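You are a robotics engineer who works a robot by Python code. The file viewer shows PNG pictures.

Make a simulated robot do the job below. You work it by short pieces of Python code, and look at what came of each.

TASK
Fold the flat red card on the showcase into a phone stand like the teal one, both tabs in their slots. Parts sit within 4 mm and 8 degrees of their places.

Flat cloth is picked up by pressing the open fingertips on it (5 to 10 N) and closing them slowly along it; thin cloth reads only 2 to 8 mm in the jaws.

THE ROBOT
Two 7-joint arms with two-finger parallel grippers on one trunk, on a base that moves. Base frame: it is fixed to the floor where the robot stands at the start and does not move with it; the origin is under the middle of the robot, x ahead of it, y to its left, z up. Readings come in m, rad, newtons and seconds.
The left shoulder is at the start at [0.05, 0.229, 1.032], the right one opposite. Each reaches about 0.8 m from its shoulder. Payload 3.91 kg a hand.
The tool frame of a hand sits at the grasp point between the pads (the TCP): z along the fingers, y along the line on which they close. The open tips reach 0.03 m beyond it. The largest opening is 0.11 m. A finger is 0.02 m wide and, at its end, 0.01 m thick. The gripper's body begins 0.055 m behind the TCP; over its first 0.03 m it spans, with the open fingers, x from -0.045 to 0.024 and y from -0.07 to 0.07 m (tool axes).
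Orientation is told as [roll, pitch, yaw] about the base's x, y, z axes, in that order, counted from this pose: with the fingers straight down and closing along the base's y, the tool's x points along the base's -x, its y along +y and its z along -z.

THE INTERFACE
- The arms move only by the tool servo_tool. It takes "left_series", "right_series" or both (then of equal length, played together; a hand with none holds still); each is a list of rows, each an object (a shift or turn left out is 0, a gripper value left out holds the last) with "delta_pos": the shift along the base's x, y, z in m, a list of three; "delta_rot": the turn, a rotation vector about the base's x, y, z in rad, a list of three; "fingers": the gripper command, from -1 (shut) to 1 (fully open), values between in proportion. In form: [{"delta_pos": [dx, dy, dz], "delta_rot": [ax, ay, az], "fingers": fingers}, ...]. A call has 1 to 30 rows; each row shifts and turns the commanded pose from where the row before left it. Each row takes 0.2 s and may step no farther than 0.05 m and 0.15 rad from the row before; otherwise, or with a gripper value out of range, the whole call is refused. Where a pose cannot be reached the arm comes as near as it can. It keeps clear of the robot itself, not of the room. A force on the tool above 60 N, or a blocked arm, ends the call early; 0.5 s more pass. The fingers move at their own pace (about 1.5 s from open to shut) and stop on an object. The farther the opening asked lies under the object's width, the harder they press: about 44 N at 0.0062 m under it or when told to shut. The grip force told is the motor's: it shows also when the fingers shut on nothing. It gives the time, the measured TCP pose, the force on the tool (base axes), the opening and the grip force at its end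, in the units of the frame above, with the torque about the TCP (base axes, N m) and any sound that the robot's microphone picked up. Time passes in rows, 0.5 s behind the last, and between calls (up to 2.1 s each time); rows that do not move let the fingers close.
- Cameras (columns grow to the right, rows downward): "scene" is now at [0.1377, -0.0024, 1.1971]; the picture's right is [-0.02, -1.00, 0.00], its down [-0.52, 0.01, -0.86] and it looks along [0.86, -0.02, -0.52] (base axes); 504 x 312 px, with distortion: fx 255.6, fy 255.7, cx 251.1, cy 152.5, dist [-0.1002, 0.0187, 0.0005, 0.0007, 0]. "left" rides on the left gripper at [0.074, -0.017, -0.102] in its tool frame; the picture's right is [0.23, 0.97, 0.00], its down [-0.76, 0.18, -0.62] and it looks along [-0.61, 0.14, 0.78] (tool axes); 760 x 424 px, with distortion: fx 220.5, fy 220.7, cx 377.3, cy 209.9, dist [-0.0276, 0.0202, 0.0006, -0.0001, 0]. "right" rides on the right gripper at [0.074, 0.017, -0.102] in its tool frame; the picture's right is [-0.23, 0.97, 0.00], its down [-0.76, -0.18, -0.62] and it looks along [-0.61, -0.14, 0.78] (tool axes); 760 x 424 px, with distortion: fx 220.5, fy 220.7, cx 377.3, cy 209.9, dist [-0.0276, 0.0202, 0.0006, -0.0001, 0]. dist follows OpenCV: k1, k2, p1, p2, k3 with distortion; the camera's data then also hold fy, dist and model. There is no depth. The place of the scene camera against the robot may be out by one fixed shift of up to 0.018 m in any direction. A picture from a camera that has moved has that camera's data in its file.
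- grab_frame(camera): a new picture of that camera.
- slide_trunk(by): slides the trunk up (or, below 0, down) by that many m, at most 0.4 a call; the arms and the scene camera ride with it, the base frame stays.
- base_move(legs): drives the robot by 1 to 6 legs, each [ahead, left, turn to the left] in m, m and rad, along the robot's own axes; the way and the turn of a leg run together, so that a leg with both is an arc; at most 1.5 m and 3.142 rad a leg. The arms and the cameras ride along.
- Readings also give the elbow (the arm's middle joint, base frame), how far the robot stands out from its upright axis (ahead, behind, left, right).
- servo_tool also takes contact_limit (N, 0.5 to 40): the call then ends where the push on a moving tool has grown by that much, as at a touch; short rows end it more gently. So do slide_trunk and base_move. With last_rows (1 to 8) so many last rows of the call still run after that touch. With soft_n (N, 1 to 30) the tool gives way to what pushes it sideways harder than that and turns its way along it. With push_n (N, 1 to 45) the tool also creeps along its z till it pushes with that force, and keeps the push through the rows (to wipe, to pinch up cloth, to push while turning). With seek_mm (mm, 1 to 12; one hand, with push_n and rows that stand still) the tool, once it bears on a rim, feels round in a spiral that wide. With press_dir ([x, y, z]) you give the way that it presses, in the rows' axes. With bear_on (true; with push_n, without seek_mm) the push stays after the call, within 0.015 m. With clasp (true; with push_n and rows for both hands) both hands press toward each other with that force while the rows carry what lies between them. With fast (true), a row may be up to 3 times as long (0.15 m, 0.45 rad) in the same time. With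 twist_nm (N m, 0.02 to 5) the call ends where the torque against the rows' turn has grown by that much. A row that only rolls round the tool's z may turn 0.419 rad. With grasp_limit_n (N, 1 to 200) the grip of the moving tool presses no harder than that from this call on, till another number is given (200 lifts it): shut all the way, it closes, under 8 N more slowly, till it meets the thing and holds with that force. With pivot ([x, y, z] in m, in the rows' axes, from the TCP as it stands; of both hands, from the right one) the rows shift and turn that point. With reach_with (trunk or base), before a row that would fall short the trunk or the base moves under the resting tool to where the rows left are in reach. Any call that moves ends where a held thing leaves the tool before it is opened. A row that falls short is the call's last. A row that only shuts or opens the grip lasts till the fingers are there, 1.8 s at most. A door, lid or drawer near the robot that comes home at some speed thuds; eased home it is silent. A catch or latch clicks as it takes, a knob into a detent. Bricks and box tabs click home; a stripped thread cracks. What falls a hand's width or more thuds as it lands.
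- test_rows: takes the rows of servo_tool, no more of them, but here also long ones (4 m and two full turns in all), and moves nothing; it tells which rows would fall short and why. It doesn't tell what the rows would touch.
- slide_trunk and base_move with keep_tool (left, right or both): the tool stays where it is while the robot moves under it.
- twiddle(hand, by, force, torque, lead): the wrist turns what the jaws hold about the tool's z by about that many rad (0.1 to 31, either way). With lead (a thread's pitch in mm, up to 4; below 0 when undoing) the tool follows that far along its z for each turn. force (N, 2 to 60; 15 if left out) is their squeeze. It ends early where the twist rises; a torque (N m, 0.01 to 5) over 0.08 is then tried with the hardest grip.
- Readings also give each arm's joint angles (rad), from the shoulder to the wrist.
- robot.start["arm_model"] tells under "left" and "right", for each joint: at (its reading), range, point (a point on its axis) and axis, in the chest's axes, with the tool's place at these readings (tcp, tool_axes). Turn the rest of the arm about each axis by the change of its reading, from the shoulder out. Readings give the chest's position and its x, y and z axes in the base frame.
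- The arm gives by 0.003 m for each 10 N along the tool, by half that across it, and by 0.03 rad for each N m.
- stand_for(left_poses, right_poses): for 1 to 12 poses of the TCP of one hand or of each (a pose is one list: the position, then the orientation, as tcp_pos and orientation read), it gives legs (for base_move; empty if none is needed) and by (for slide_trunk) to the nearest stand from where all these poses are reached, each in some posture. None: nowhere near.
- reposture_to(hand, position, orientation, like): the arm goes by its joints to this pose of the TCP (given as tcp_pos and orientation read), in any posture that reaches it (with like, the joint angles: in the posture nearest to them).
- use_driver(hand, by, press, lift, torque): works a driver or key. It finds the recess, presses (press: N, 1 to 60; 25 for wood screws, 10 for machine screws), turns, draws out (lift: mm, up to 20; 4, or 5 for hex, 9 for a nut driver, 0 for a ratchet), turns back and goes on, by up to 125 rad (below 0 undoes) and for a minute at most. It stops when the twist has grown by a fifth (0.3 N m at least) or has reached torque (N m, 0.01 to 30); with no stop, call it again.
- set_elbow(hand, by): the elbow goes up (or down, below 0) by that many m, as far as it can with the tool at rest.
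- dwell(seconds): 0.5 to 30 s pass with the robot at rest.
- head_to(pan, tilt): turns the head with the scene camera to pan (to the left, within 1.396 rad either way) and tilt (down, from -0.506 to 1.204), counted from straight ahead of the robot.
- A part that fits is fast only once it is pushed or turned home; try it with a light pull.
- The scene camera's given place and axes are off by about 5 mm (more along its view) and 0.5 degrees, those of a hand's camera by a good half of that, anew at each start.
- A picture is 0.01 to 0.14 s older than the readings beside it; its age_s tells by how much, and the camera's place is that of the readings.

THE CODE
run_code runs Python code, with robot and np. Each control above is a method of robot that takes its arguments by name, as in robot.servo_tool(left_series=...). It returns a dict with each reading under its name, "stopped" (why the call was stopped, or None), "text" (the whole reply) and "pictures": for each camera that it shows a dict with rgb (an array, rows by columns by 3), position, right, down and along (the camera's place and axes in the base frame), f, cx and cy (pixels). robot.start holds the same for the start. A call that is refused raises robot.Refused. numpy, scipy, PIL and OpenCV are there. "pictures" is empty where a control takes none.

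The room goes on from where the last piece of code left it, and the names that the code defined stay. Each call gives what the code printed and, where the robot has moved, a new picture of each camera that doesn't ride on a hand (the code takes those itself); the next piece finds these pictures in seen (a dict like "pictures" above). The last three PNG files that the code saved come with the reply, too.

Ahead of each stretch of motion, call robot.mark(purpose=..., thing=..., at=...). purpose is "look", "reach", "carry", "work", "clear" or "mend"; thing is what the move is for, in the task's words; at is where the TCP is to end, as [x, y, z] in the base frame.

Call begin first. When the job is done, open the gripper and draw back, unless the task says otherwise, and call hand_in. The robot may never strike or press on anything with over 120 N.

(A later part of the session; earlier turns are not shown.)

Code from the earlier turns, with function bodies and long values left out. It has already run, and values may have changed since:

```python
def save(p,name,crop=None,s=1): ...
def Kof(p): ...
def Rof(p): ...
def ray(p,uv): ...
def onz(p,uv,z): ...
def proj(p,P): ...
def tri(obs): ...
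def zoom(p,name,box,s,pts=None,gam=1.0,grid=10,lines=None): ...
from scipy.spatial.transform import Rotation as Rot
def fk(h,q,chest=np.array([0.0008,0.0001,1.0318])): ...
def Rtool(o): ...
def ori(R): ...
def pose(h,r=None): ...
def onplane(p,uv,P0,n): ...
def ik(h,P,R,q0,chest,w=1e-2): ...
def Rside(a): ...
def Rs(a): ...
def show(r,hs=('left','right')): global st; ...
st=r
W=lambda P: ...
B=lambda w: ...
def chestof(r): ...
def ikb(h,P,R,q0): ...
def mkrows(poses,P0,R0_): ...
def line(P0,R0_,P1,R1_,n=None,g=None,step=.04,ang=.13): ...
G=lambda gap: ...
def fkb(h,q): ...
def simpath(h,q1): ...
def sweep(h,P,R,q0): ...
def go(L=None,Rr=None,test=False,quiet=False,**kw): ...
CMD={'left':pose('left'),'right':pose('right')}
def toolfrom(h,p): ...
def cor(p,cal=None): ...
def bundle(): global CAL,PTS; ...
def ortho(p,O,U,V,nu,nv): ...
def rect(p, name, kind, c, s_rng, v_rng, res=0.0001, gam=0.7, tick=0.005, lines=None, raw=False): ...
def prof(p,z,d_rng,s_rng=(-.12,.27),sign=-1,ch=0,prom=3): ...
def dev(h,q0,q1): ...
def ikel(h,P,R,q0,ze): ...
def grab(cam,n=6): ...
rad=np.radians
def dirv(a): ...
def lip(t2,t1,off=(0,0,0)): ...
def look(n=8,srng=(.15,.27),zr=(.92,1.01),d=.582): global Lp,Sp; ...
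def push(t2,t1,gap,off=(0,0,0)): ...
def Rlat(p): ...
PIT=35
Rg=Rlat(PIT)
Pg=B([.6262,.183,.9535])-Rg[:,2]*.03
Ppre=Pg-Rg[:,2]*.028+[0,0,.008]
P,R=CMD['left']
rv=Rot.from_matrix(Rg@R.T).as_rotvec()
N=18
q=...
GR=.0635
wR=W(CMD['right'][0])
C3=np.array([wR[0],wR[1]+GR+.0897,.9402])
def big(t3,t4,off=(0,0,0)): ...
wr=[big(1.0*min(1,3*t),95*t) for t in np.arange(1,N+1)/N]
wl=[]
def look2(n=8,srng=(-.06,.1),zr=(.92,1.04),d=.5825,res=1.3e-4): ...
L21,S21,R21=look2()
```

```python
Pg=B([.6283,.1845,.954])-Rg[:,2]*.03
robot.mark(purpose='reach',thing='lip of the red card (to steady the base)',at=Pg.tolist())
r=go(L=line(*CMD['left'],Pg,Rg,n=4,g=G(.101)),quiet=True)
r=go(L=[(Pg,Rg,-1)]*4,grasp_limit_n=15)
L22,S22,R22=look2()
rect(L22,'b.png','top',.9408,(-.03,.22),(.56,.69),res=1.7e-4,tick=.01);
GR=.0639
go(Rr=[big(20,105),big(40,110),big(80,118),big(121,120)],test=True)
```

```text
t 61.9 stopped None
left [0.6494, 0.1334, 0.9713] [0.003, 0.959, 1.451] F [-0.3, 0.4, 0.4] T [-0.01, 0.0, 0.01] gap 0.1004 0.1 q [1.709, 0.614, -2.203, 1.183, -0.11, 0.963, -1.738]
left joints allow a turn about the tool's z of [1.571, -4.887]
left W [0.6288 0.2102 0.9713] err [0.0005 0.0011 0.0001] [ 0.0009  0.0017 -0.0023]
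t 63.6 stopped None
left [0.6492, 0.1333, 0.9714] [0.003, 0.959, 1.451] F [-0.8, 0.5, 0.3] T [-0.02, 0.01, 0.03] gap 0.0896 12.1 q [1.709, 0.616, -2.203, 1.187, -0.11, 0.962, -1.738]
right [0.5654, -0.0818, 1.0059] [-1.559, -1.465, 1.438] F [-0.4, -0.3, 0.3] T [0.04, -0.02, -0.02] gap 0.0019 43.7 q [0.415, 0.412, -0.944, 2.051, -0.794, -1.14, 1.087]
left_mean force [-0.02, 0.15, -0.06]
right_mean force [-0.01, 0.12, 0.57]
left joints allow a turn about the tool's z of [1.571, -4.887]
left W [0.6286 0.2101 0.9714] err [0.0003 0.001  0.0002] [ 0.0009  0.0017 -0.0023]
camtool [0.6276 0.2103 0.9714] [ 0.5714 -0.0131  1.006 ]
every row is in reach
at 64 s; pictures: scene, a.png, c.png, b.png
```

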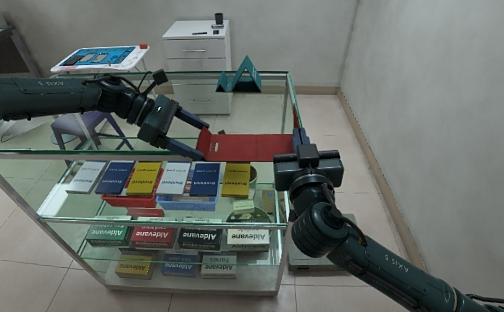

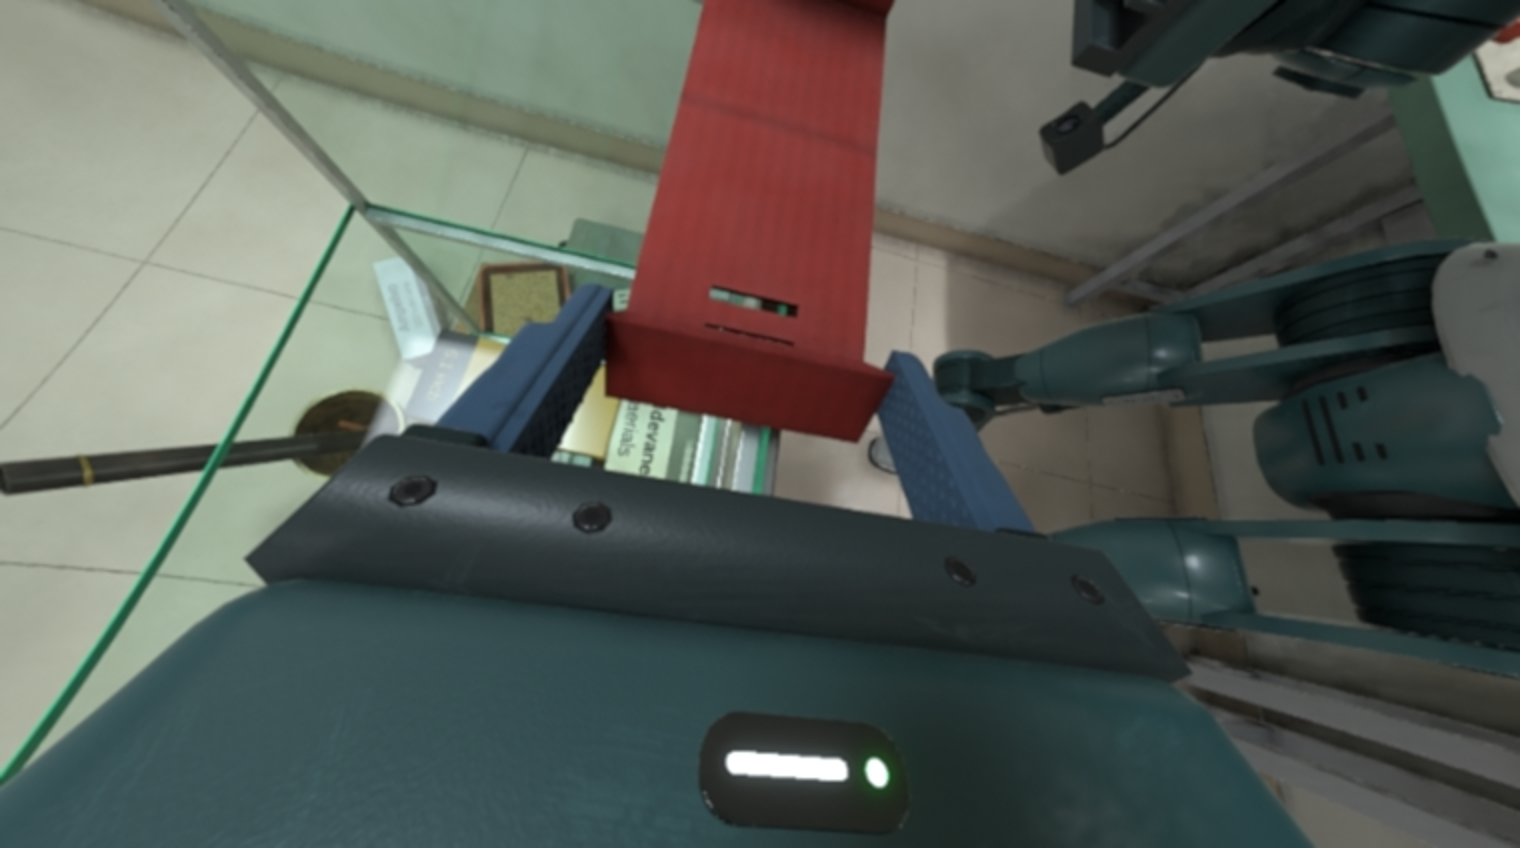

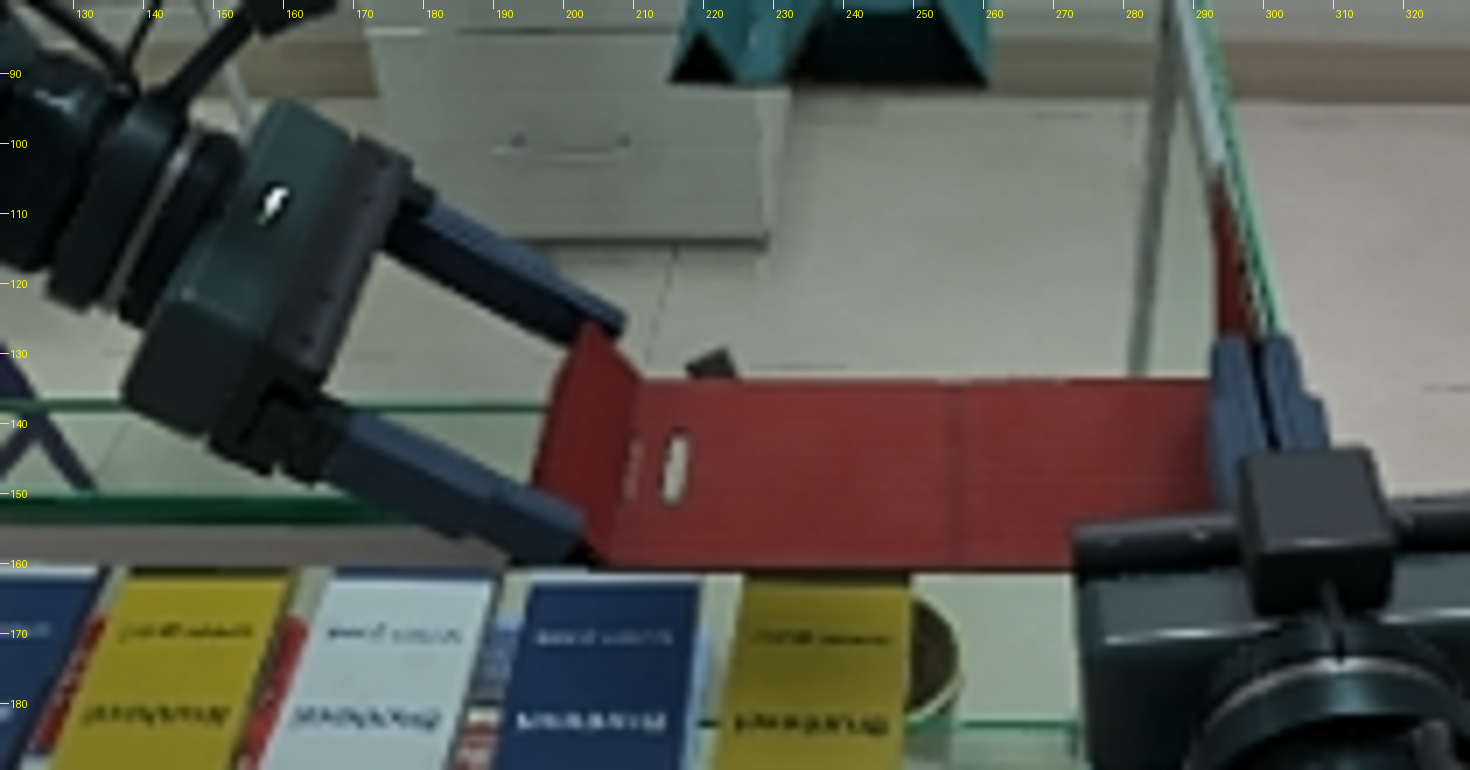

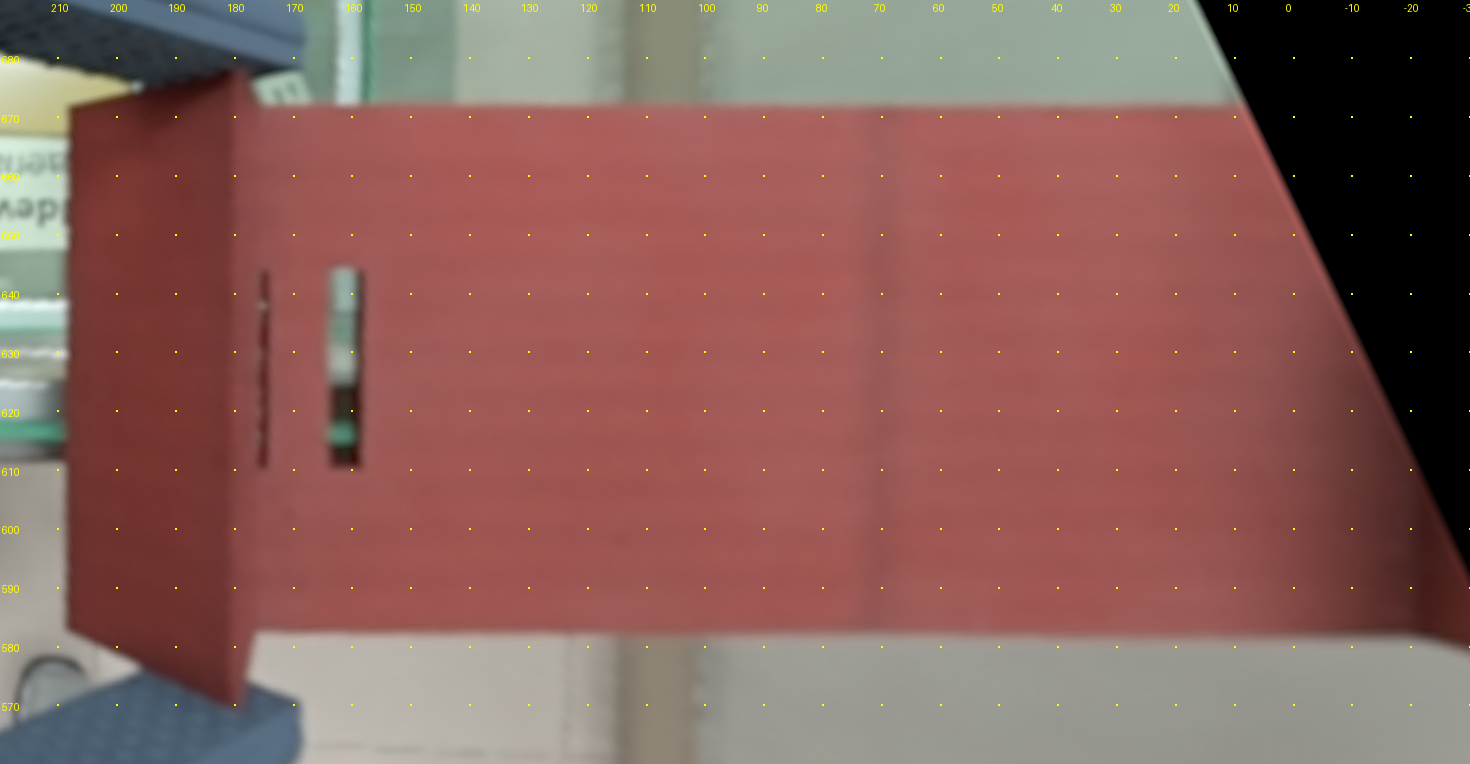

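```python
C3=np.array([0.5725,0.0700,0.9398]);GR=.0639
def big(t3,t4,off=(0,0,0),Lb=.0895):
    w=C3+Lb*dirv(rad(180-t3))+GR*dirv(rad(180-t3-t4))+off
    return B(w),Rside(-rad(t3+t4)),None
robot.mark(purpose='work',thing='long end of the red card: fold it over, tab into its slot',at=big(120,120)[0].tolist())
way=[big(1+54*t,95+15*t) for t in np.arange(1,13)/12];way+=[way[-1]]*2
r=go(Rr=way,contact_limit=10)
L23,S23,R23=look2(srng=(-.02,.22),zr=(.92,1.08),res=1.7e-4)
```

```text
t 68.2 stopped None
left [0.6497, 0.1333, 0.9715] [0.008, 0.96, 1.464] F [1.8, 0.0, 0.3] T [-0.03, 0.11, 0.26] gap 0.0896 12.2 q [1.71, 0.616, -2.204, 1.189, -0.108, 0.958, -1.731]
right [0.5797, 0.0109, 1.0286] [-1.569, -0.257, 1.449] F [-2.0, 0.2, 0.0] T [0.04, -0.02, 0.03] gap 0.0019 43.7 q [0.773, 0.234, -1.288, 1.895, -0.703, -1.454, -0.003]
left_mean force [1.78, 0.14, 0.41]
right_mean force [-2.41, -0.49, 0.48]
right joints allow a turn about the tool's z of [2.443, -4.363]
right W [0.5742 0.0802 1.0286] err [ 0.0017 -0.0002 -0.0011] [-0.0048  0.0017 -0.0013]
camtool [0.6285 0.211  0.9713] [0.5725 0.0809 1.0284]
at 68 s; pictures: scene, a.png, b.png, c.png
```

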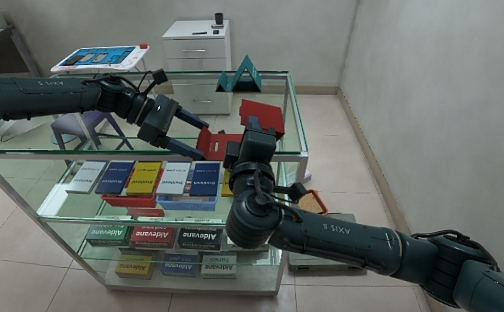

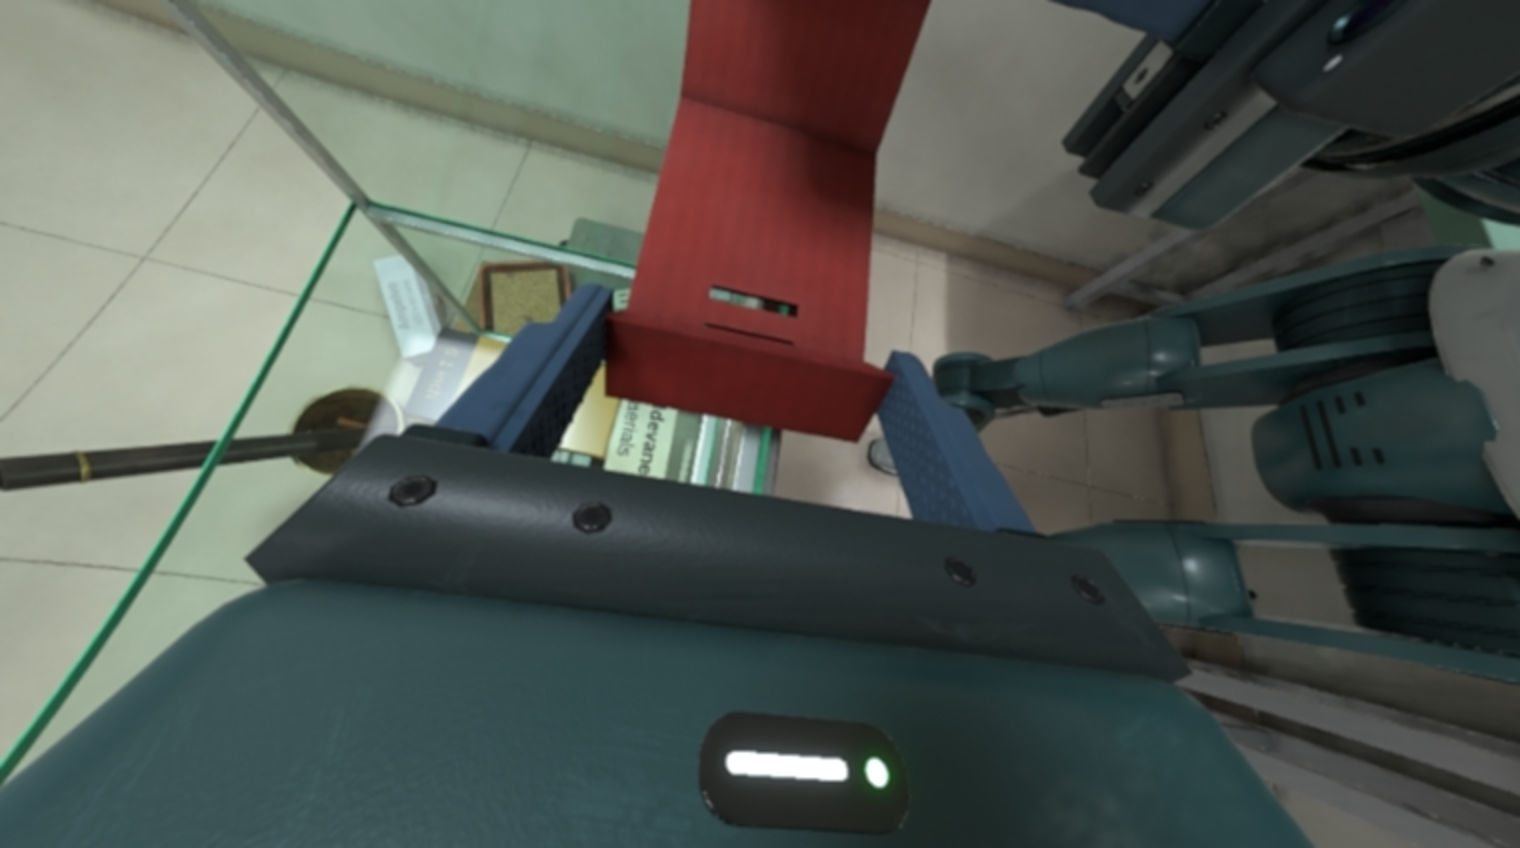

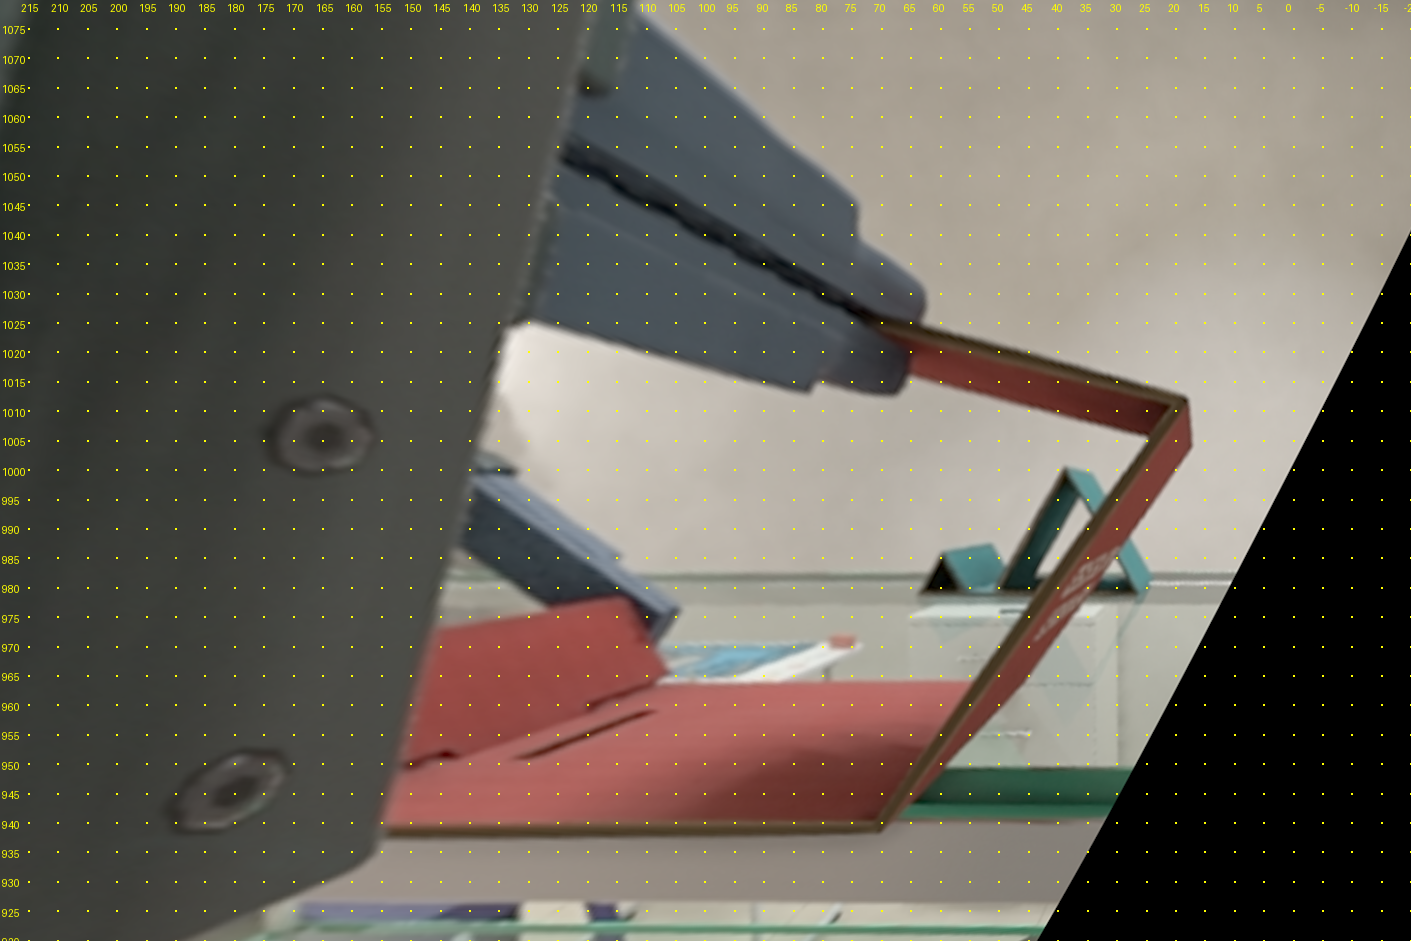

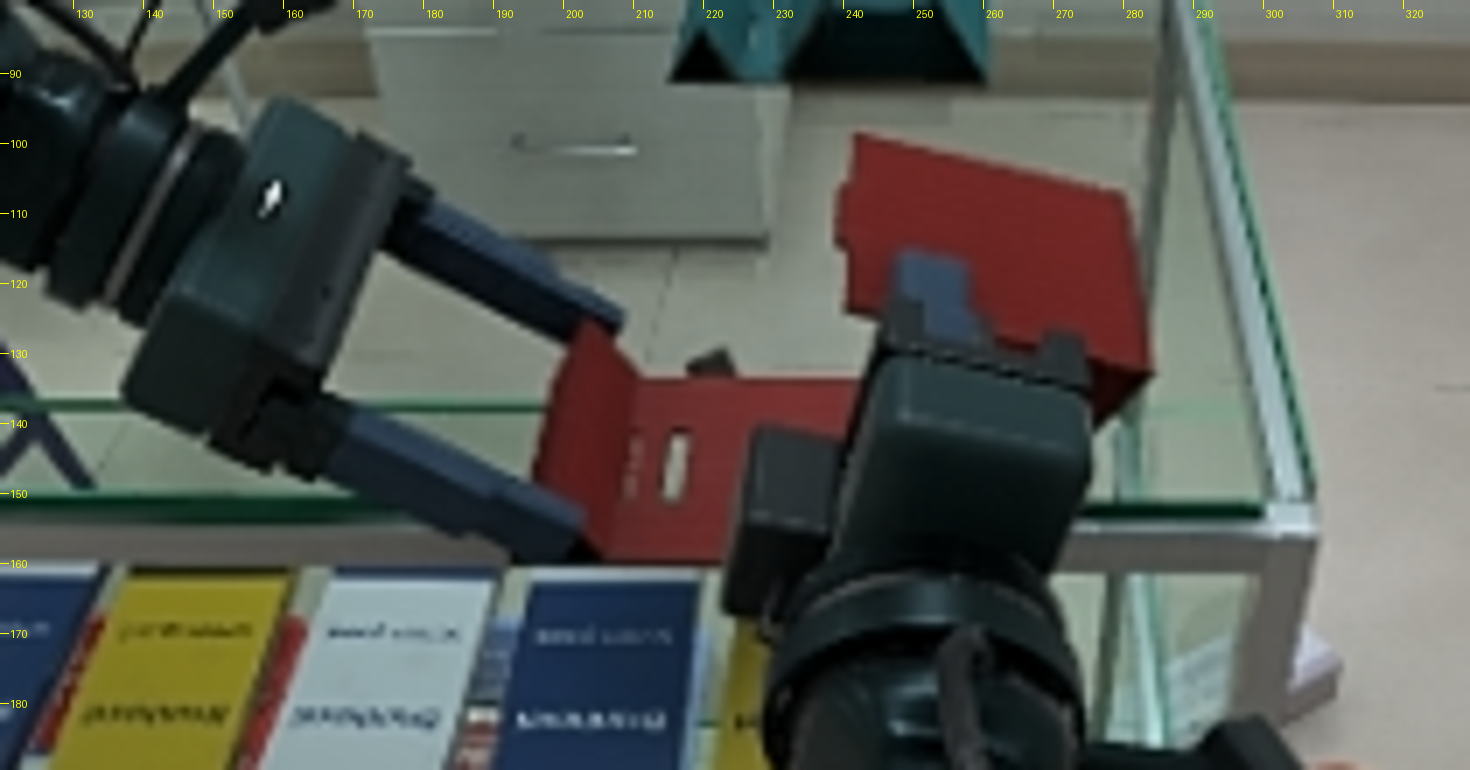

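```python
C3[0]=0.571
way=[big(55+59*t,110+9.5*t) for t in np.arange(1,14)/13];way+=[way[-1]]*2
r=go(Rr=way,contact_limit=10)
L24,S24,R24=look2(srng=(.04,.22),zr=(.92,1.04),res=1.3e-4)
zoom(L24,'c.png',(290,90,470,230),7,gam=.6)
```

```text
t 72.5 stopped None
left [0.6492, 0.1335, 0.9718] [0.014, 0.963, 1.464] F [0.2, 0.0, 1.6] T [-0.03, 0.18, 0.06] gap 0.0896 12.6 q [1.707, 0.616, -2.203, 1.183, -0.106, 0.965, -1.735]
right [0.5861, 0.075, 0.9722] [-1.572, 0.936, 1.448] F [0.1, 0.0, 0.0] T [0.04, -0.25, -0.06] gap 0.0019 44.1 q [0.974, 0.054, -1.644, 1.595, -0.599, -1.592, -0.857]
left_mean force [-0.62, 0.22, 0.81]
right_mean force [0.6, -0.7, -0.76]
right joints allow a turn about the tool's z of [3.665, -2.967]
right W [0.5729 0.1446 0.9722] err [0.0019 0.0002 0.002 ] [-0.0022 -0.0007 -0.0018]
camtool [0.6274 0.2106 0.9706] [0.5722 0.1444 0.9713]
at 72 s; pictures: scene, a.png, b.png, c.png
```

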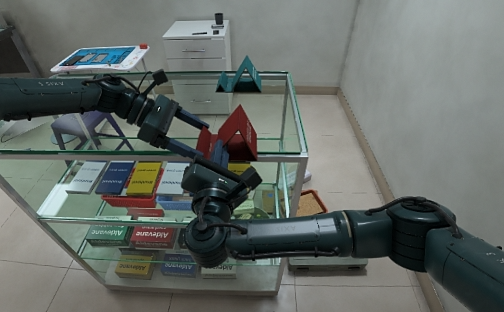

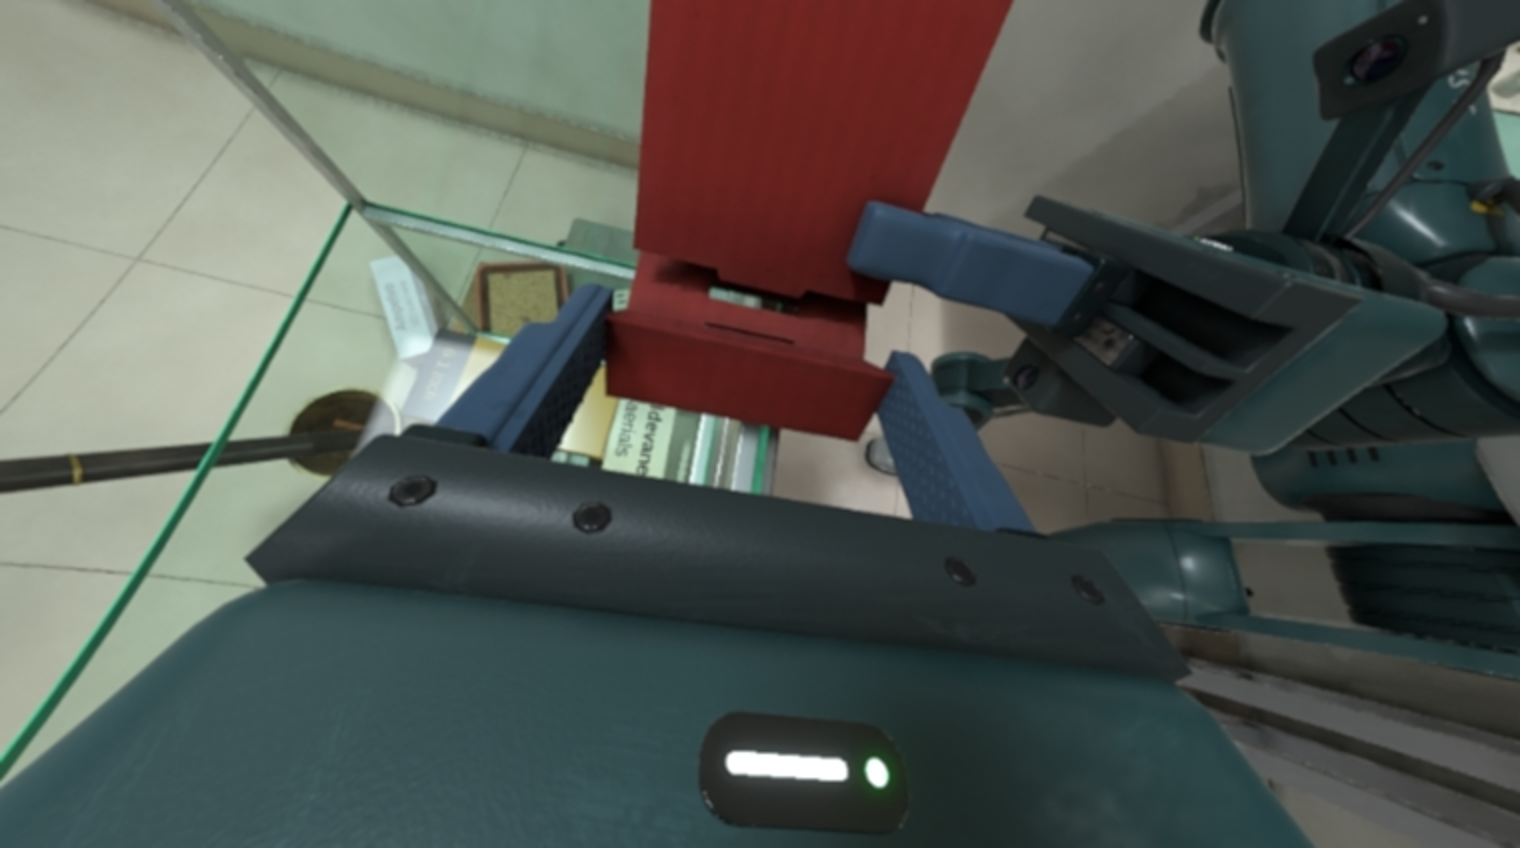

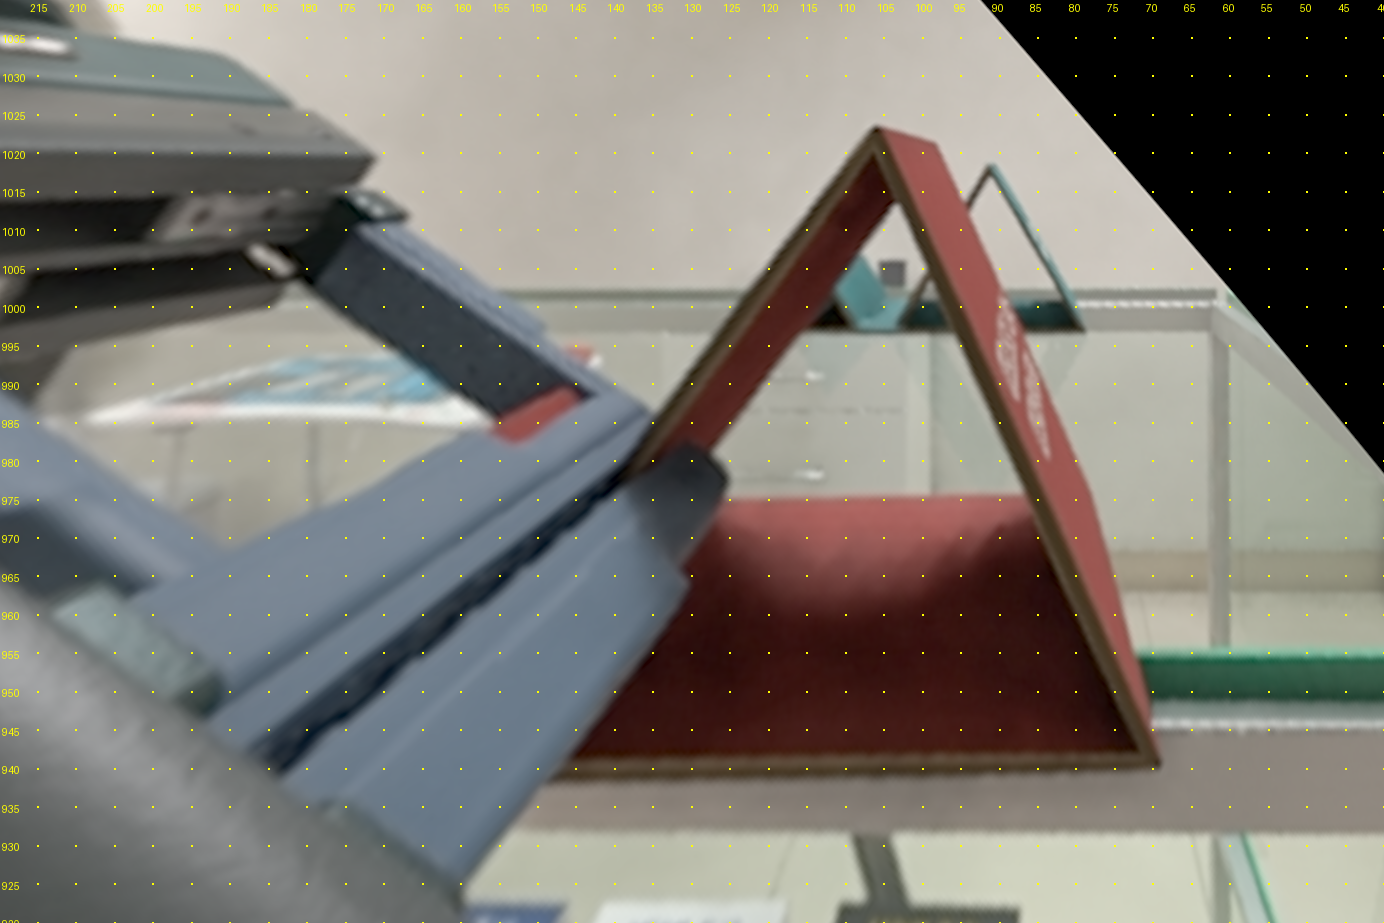

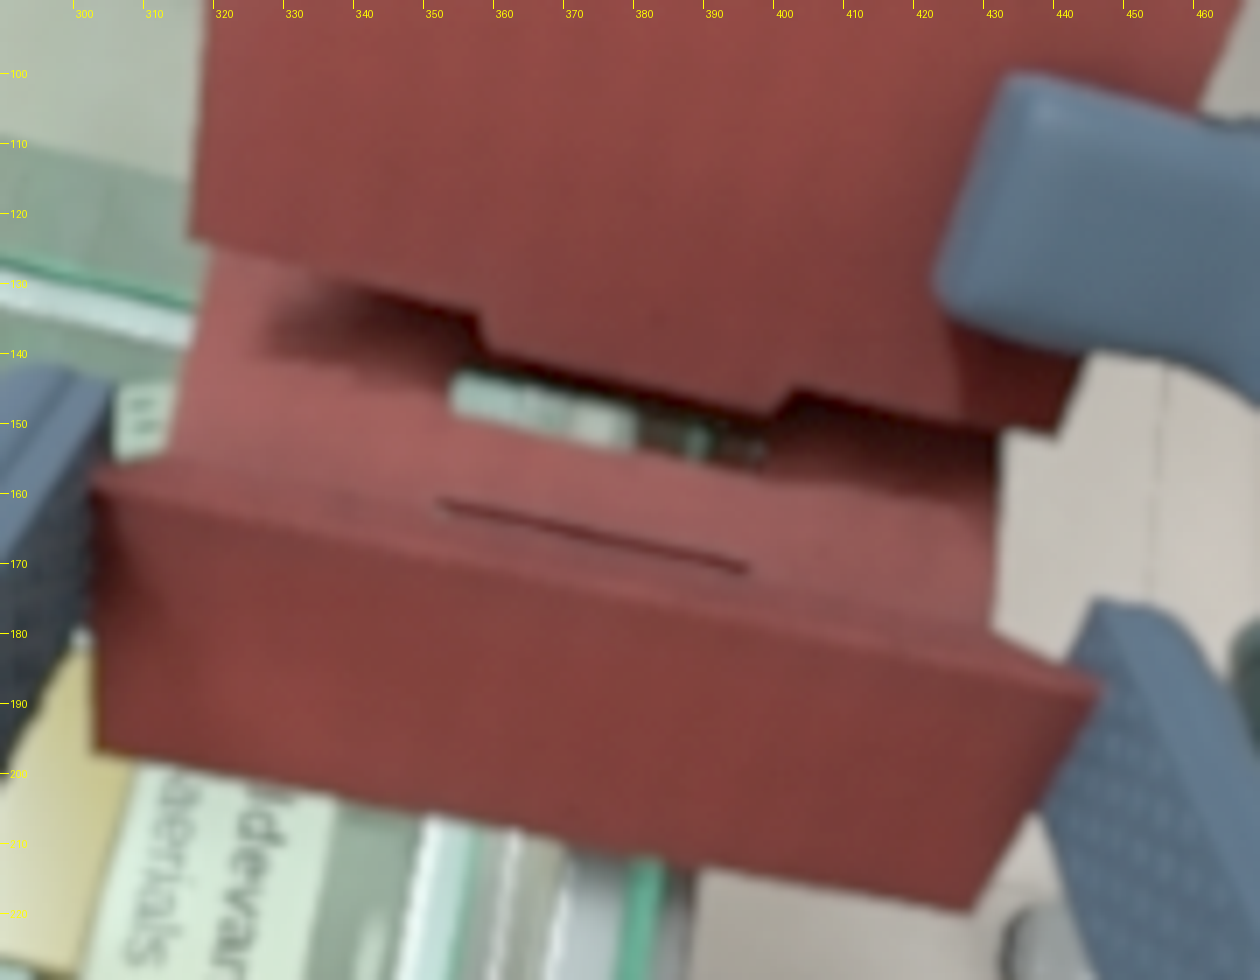

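```python
way=[big(a,119.3,(0,.0003,z)) for a,z in [(116,-.0004),(118,-.0006),(119.5,-.0006),(120.8,-.0006)]];print(W(way[-1][0]));way+=[way[-1]]*2
r=go(Rr=way,contact_limit=6)
L25,S25,R25=look2(srng=(.04,.22),zr=(.92,1.04),res=1.3e-4)
zoom(L25,'c.png',(290,90,470,230),7,gam=.6)
```

```text
[0.571  0.148  0.9607]
t 73.8 stopped None
left [0.649, 0.1333, 0.9717] [0.012, 0.961, 1.459] F [-0.3, 0.4, 0.4] T [0.02, 0.19, 0.01] gap 0.0896 12.2 q [1.709, 0.614, -2.204, 1.183, -0.108, 0.965, -1.735]
right [0.5865, 0.0766, 0.9626] [-1.57, 1.05, 1.444] F [-0.4, 0.5, 0.3] T [0.04, -0.32, -0.02] gap 0.0019 43.7 q [0.981, 0.04, -1.677, 1.564, -0.59, -1.599, -0.935]
left_mean force [-0.04, -0.11, 1.19]
right_mean force [0.1, -0.24, 0.13]
right joints allow a turn about the tool's z of [3.84, -2.793]
heard click
right W [0.5731 0.1463 0.9626] err [ 0.0021 -0.0017  0.0019] [-0.0011  0.0004 -0.0075]
camtool [0.6262 0.211  0.9704] [0.5714 0.1469 0.963 ]
at 74 s; pictures: scene, a.png, b.png, c.png
```

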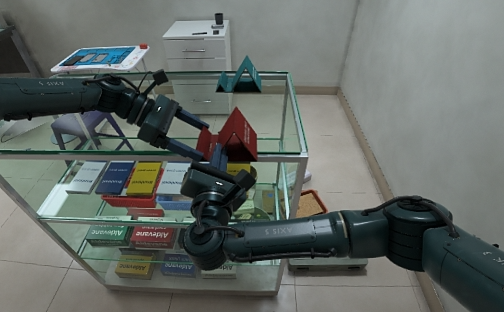

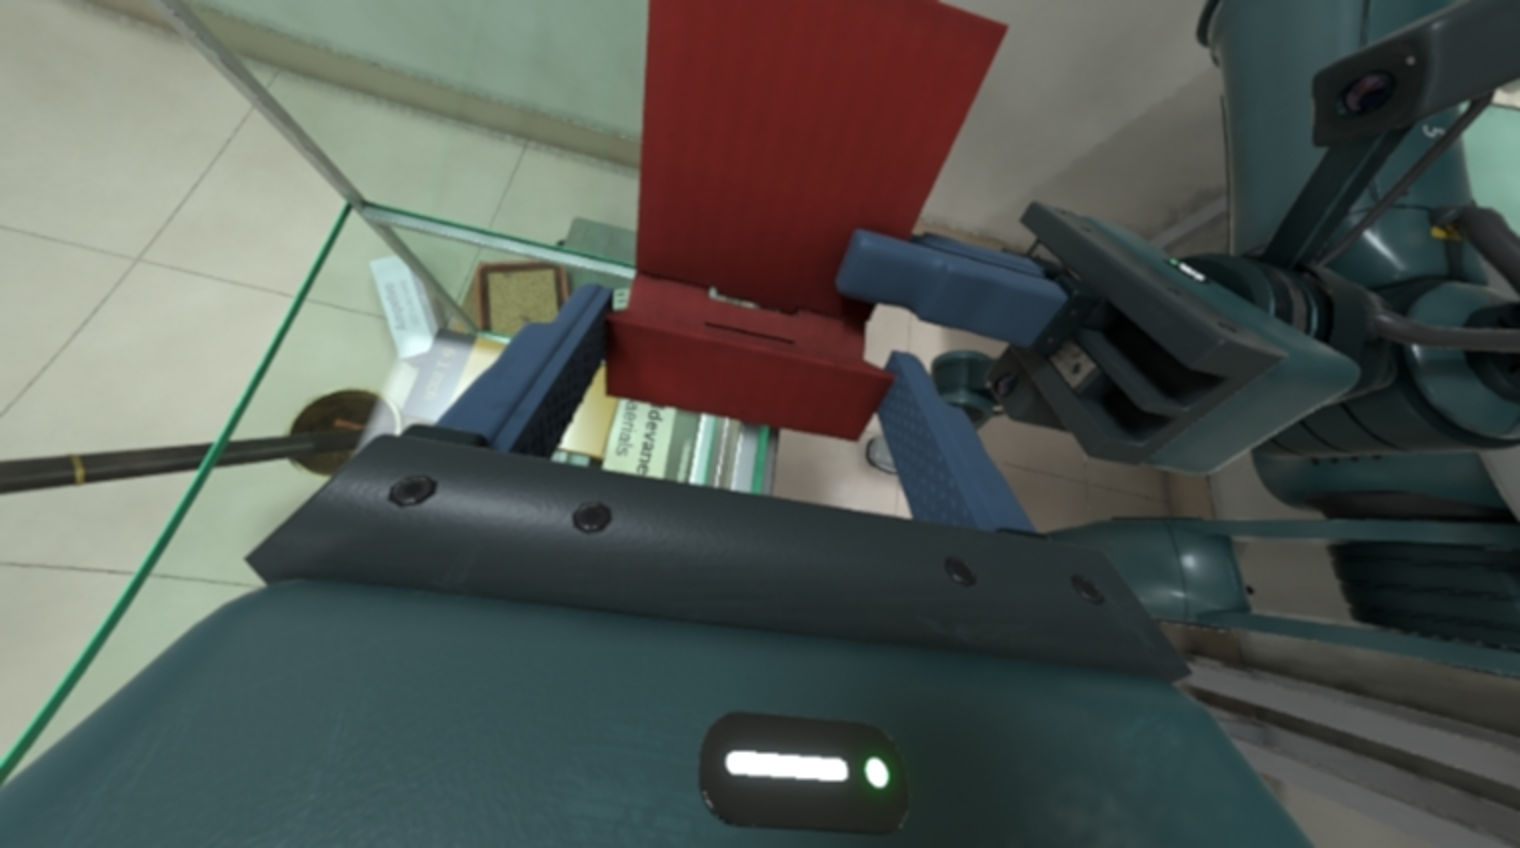

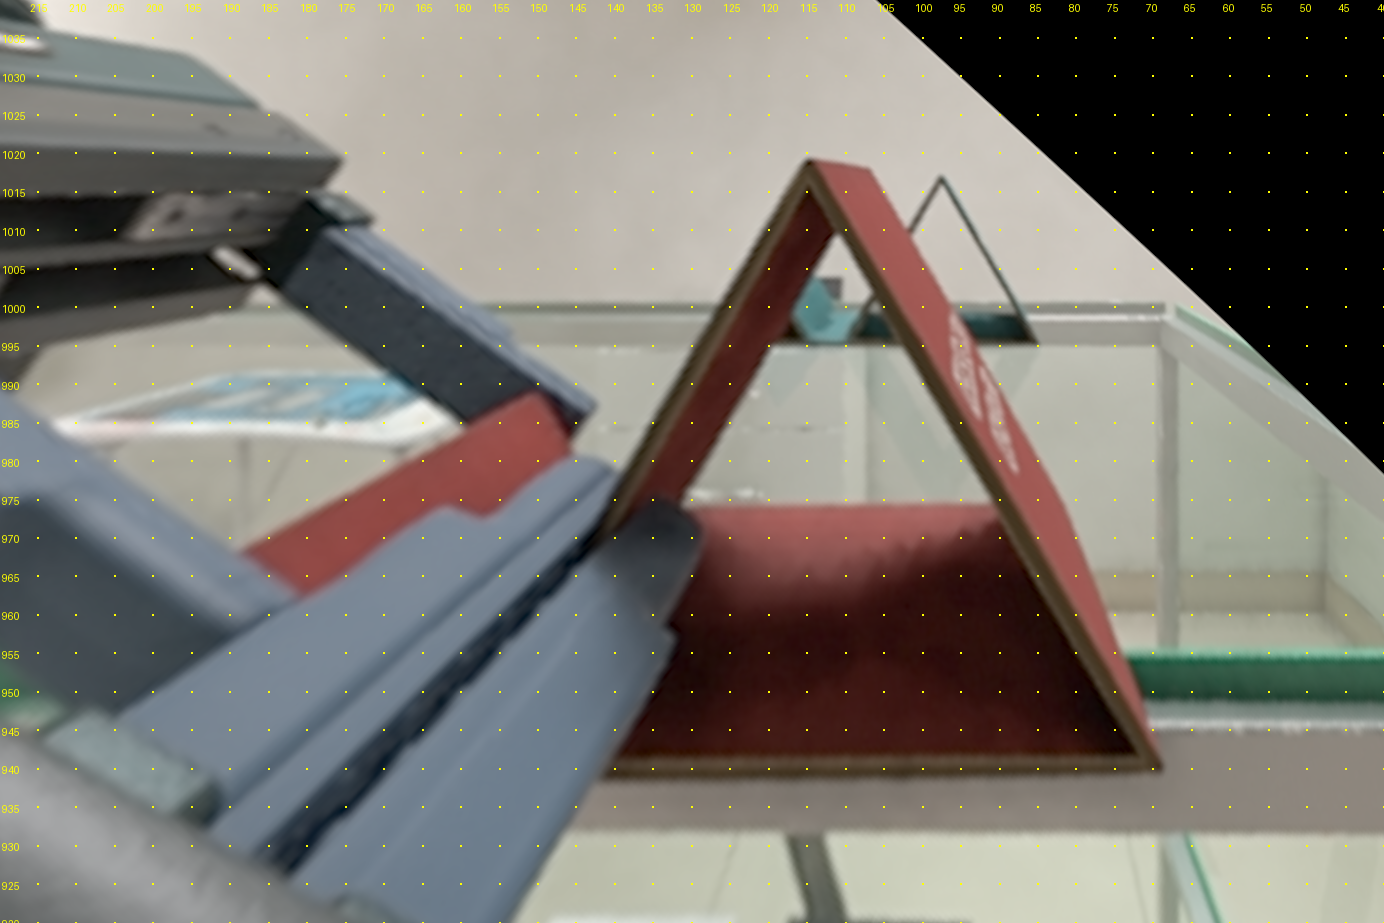

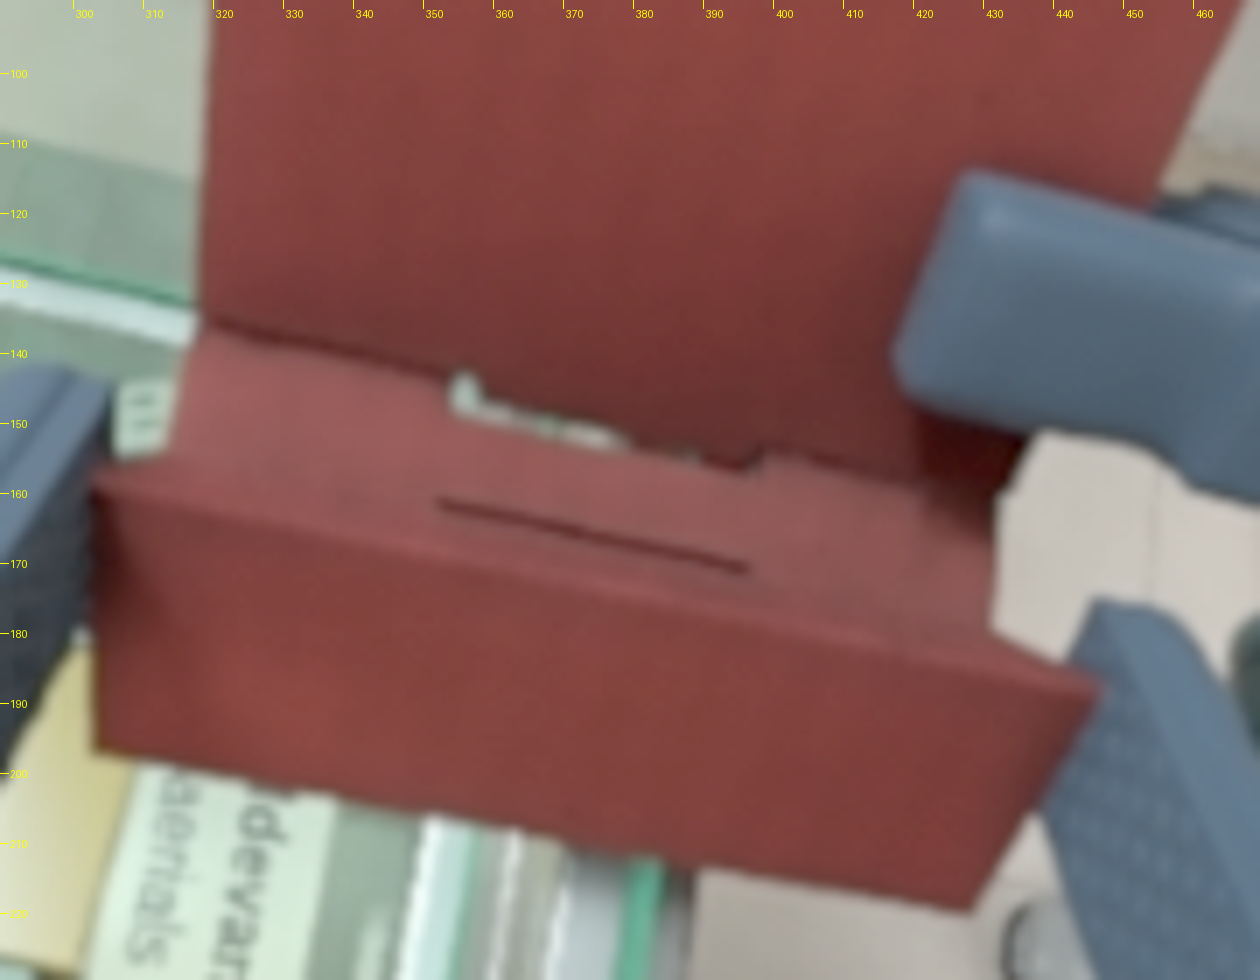

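```python
P,R=CMD['right']
robot.mark(purpose='clear',thing='long end of the red card',at=B([0.50,0.03,1.0]).tolist())
r=go(Rr=[(P,R,G(.010))])
L26,S26,R26=look2(srng=(.04,.22),zr=(.92,1.04),res=1.3e-4)
zoom(L26,'c.png',(290,90,470,230),7,gam=.6)
```

```text
t 74.5 stopped None
left [0.649, 0.1332, 0.9717] [0.002, 0.962, 1.453] F [-0.7, -0.6, 1.4] T [0.0, -0.01, -0.03] gap 0.0896 12.5 q [1.709, 0.614, -2.203, 1.185, -0.11, 0.962, -1.738]
right [0.5858, 0.0776, 0.9604] [-1.572, 1.05, 1.444] F [0.6, 0.1, -0.1] T [-0.01, -0.01, 0.0] gap 0.0093 0.1 q [0.979, 0.04, -1.679, 1.56, -0.592, -1.597, -0.934]
left_mean force [-0.19, 0.29, 0.94]
right_mean force [0.04, 0.18, 0.39]
right joints allow a turn about the tool's z of [3.84, -2.793]
right W [0.5723 0.1472 0.9604] err [ 0.0013 -0.0008 -0.0003] [-0.0011 -0.0006 -0.0058]
camtool [0.6277 0.2108 0.9708] [0.5713 0.1469 0.9608]
at 74 s; pictures: scene, a.png, b.png, c.png
```

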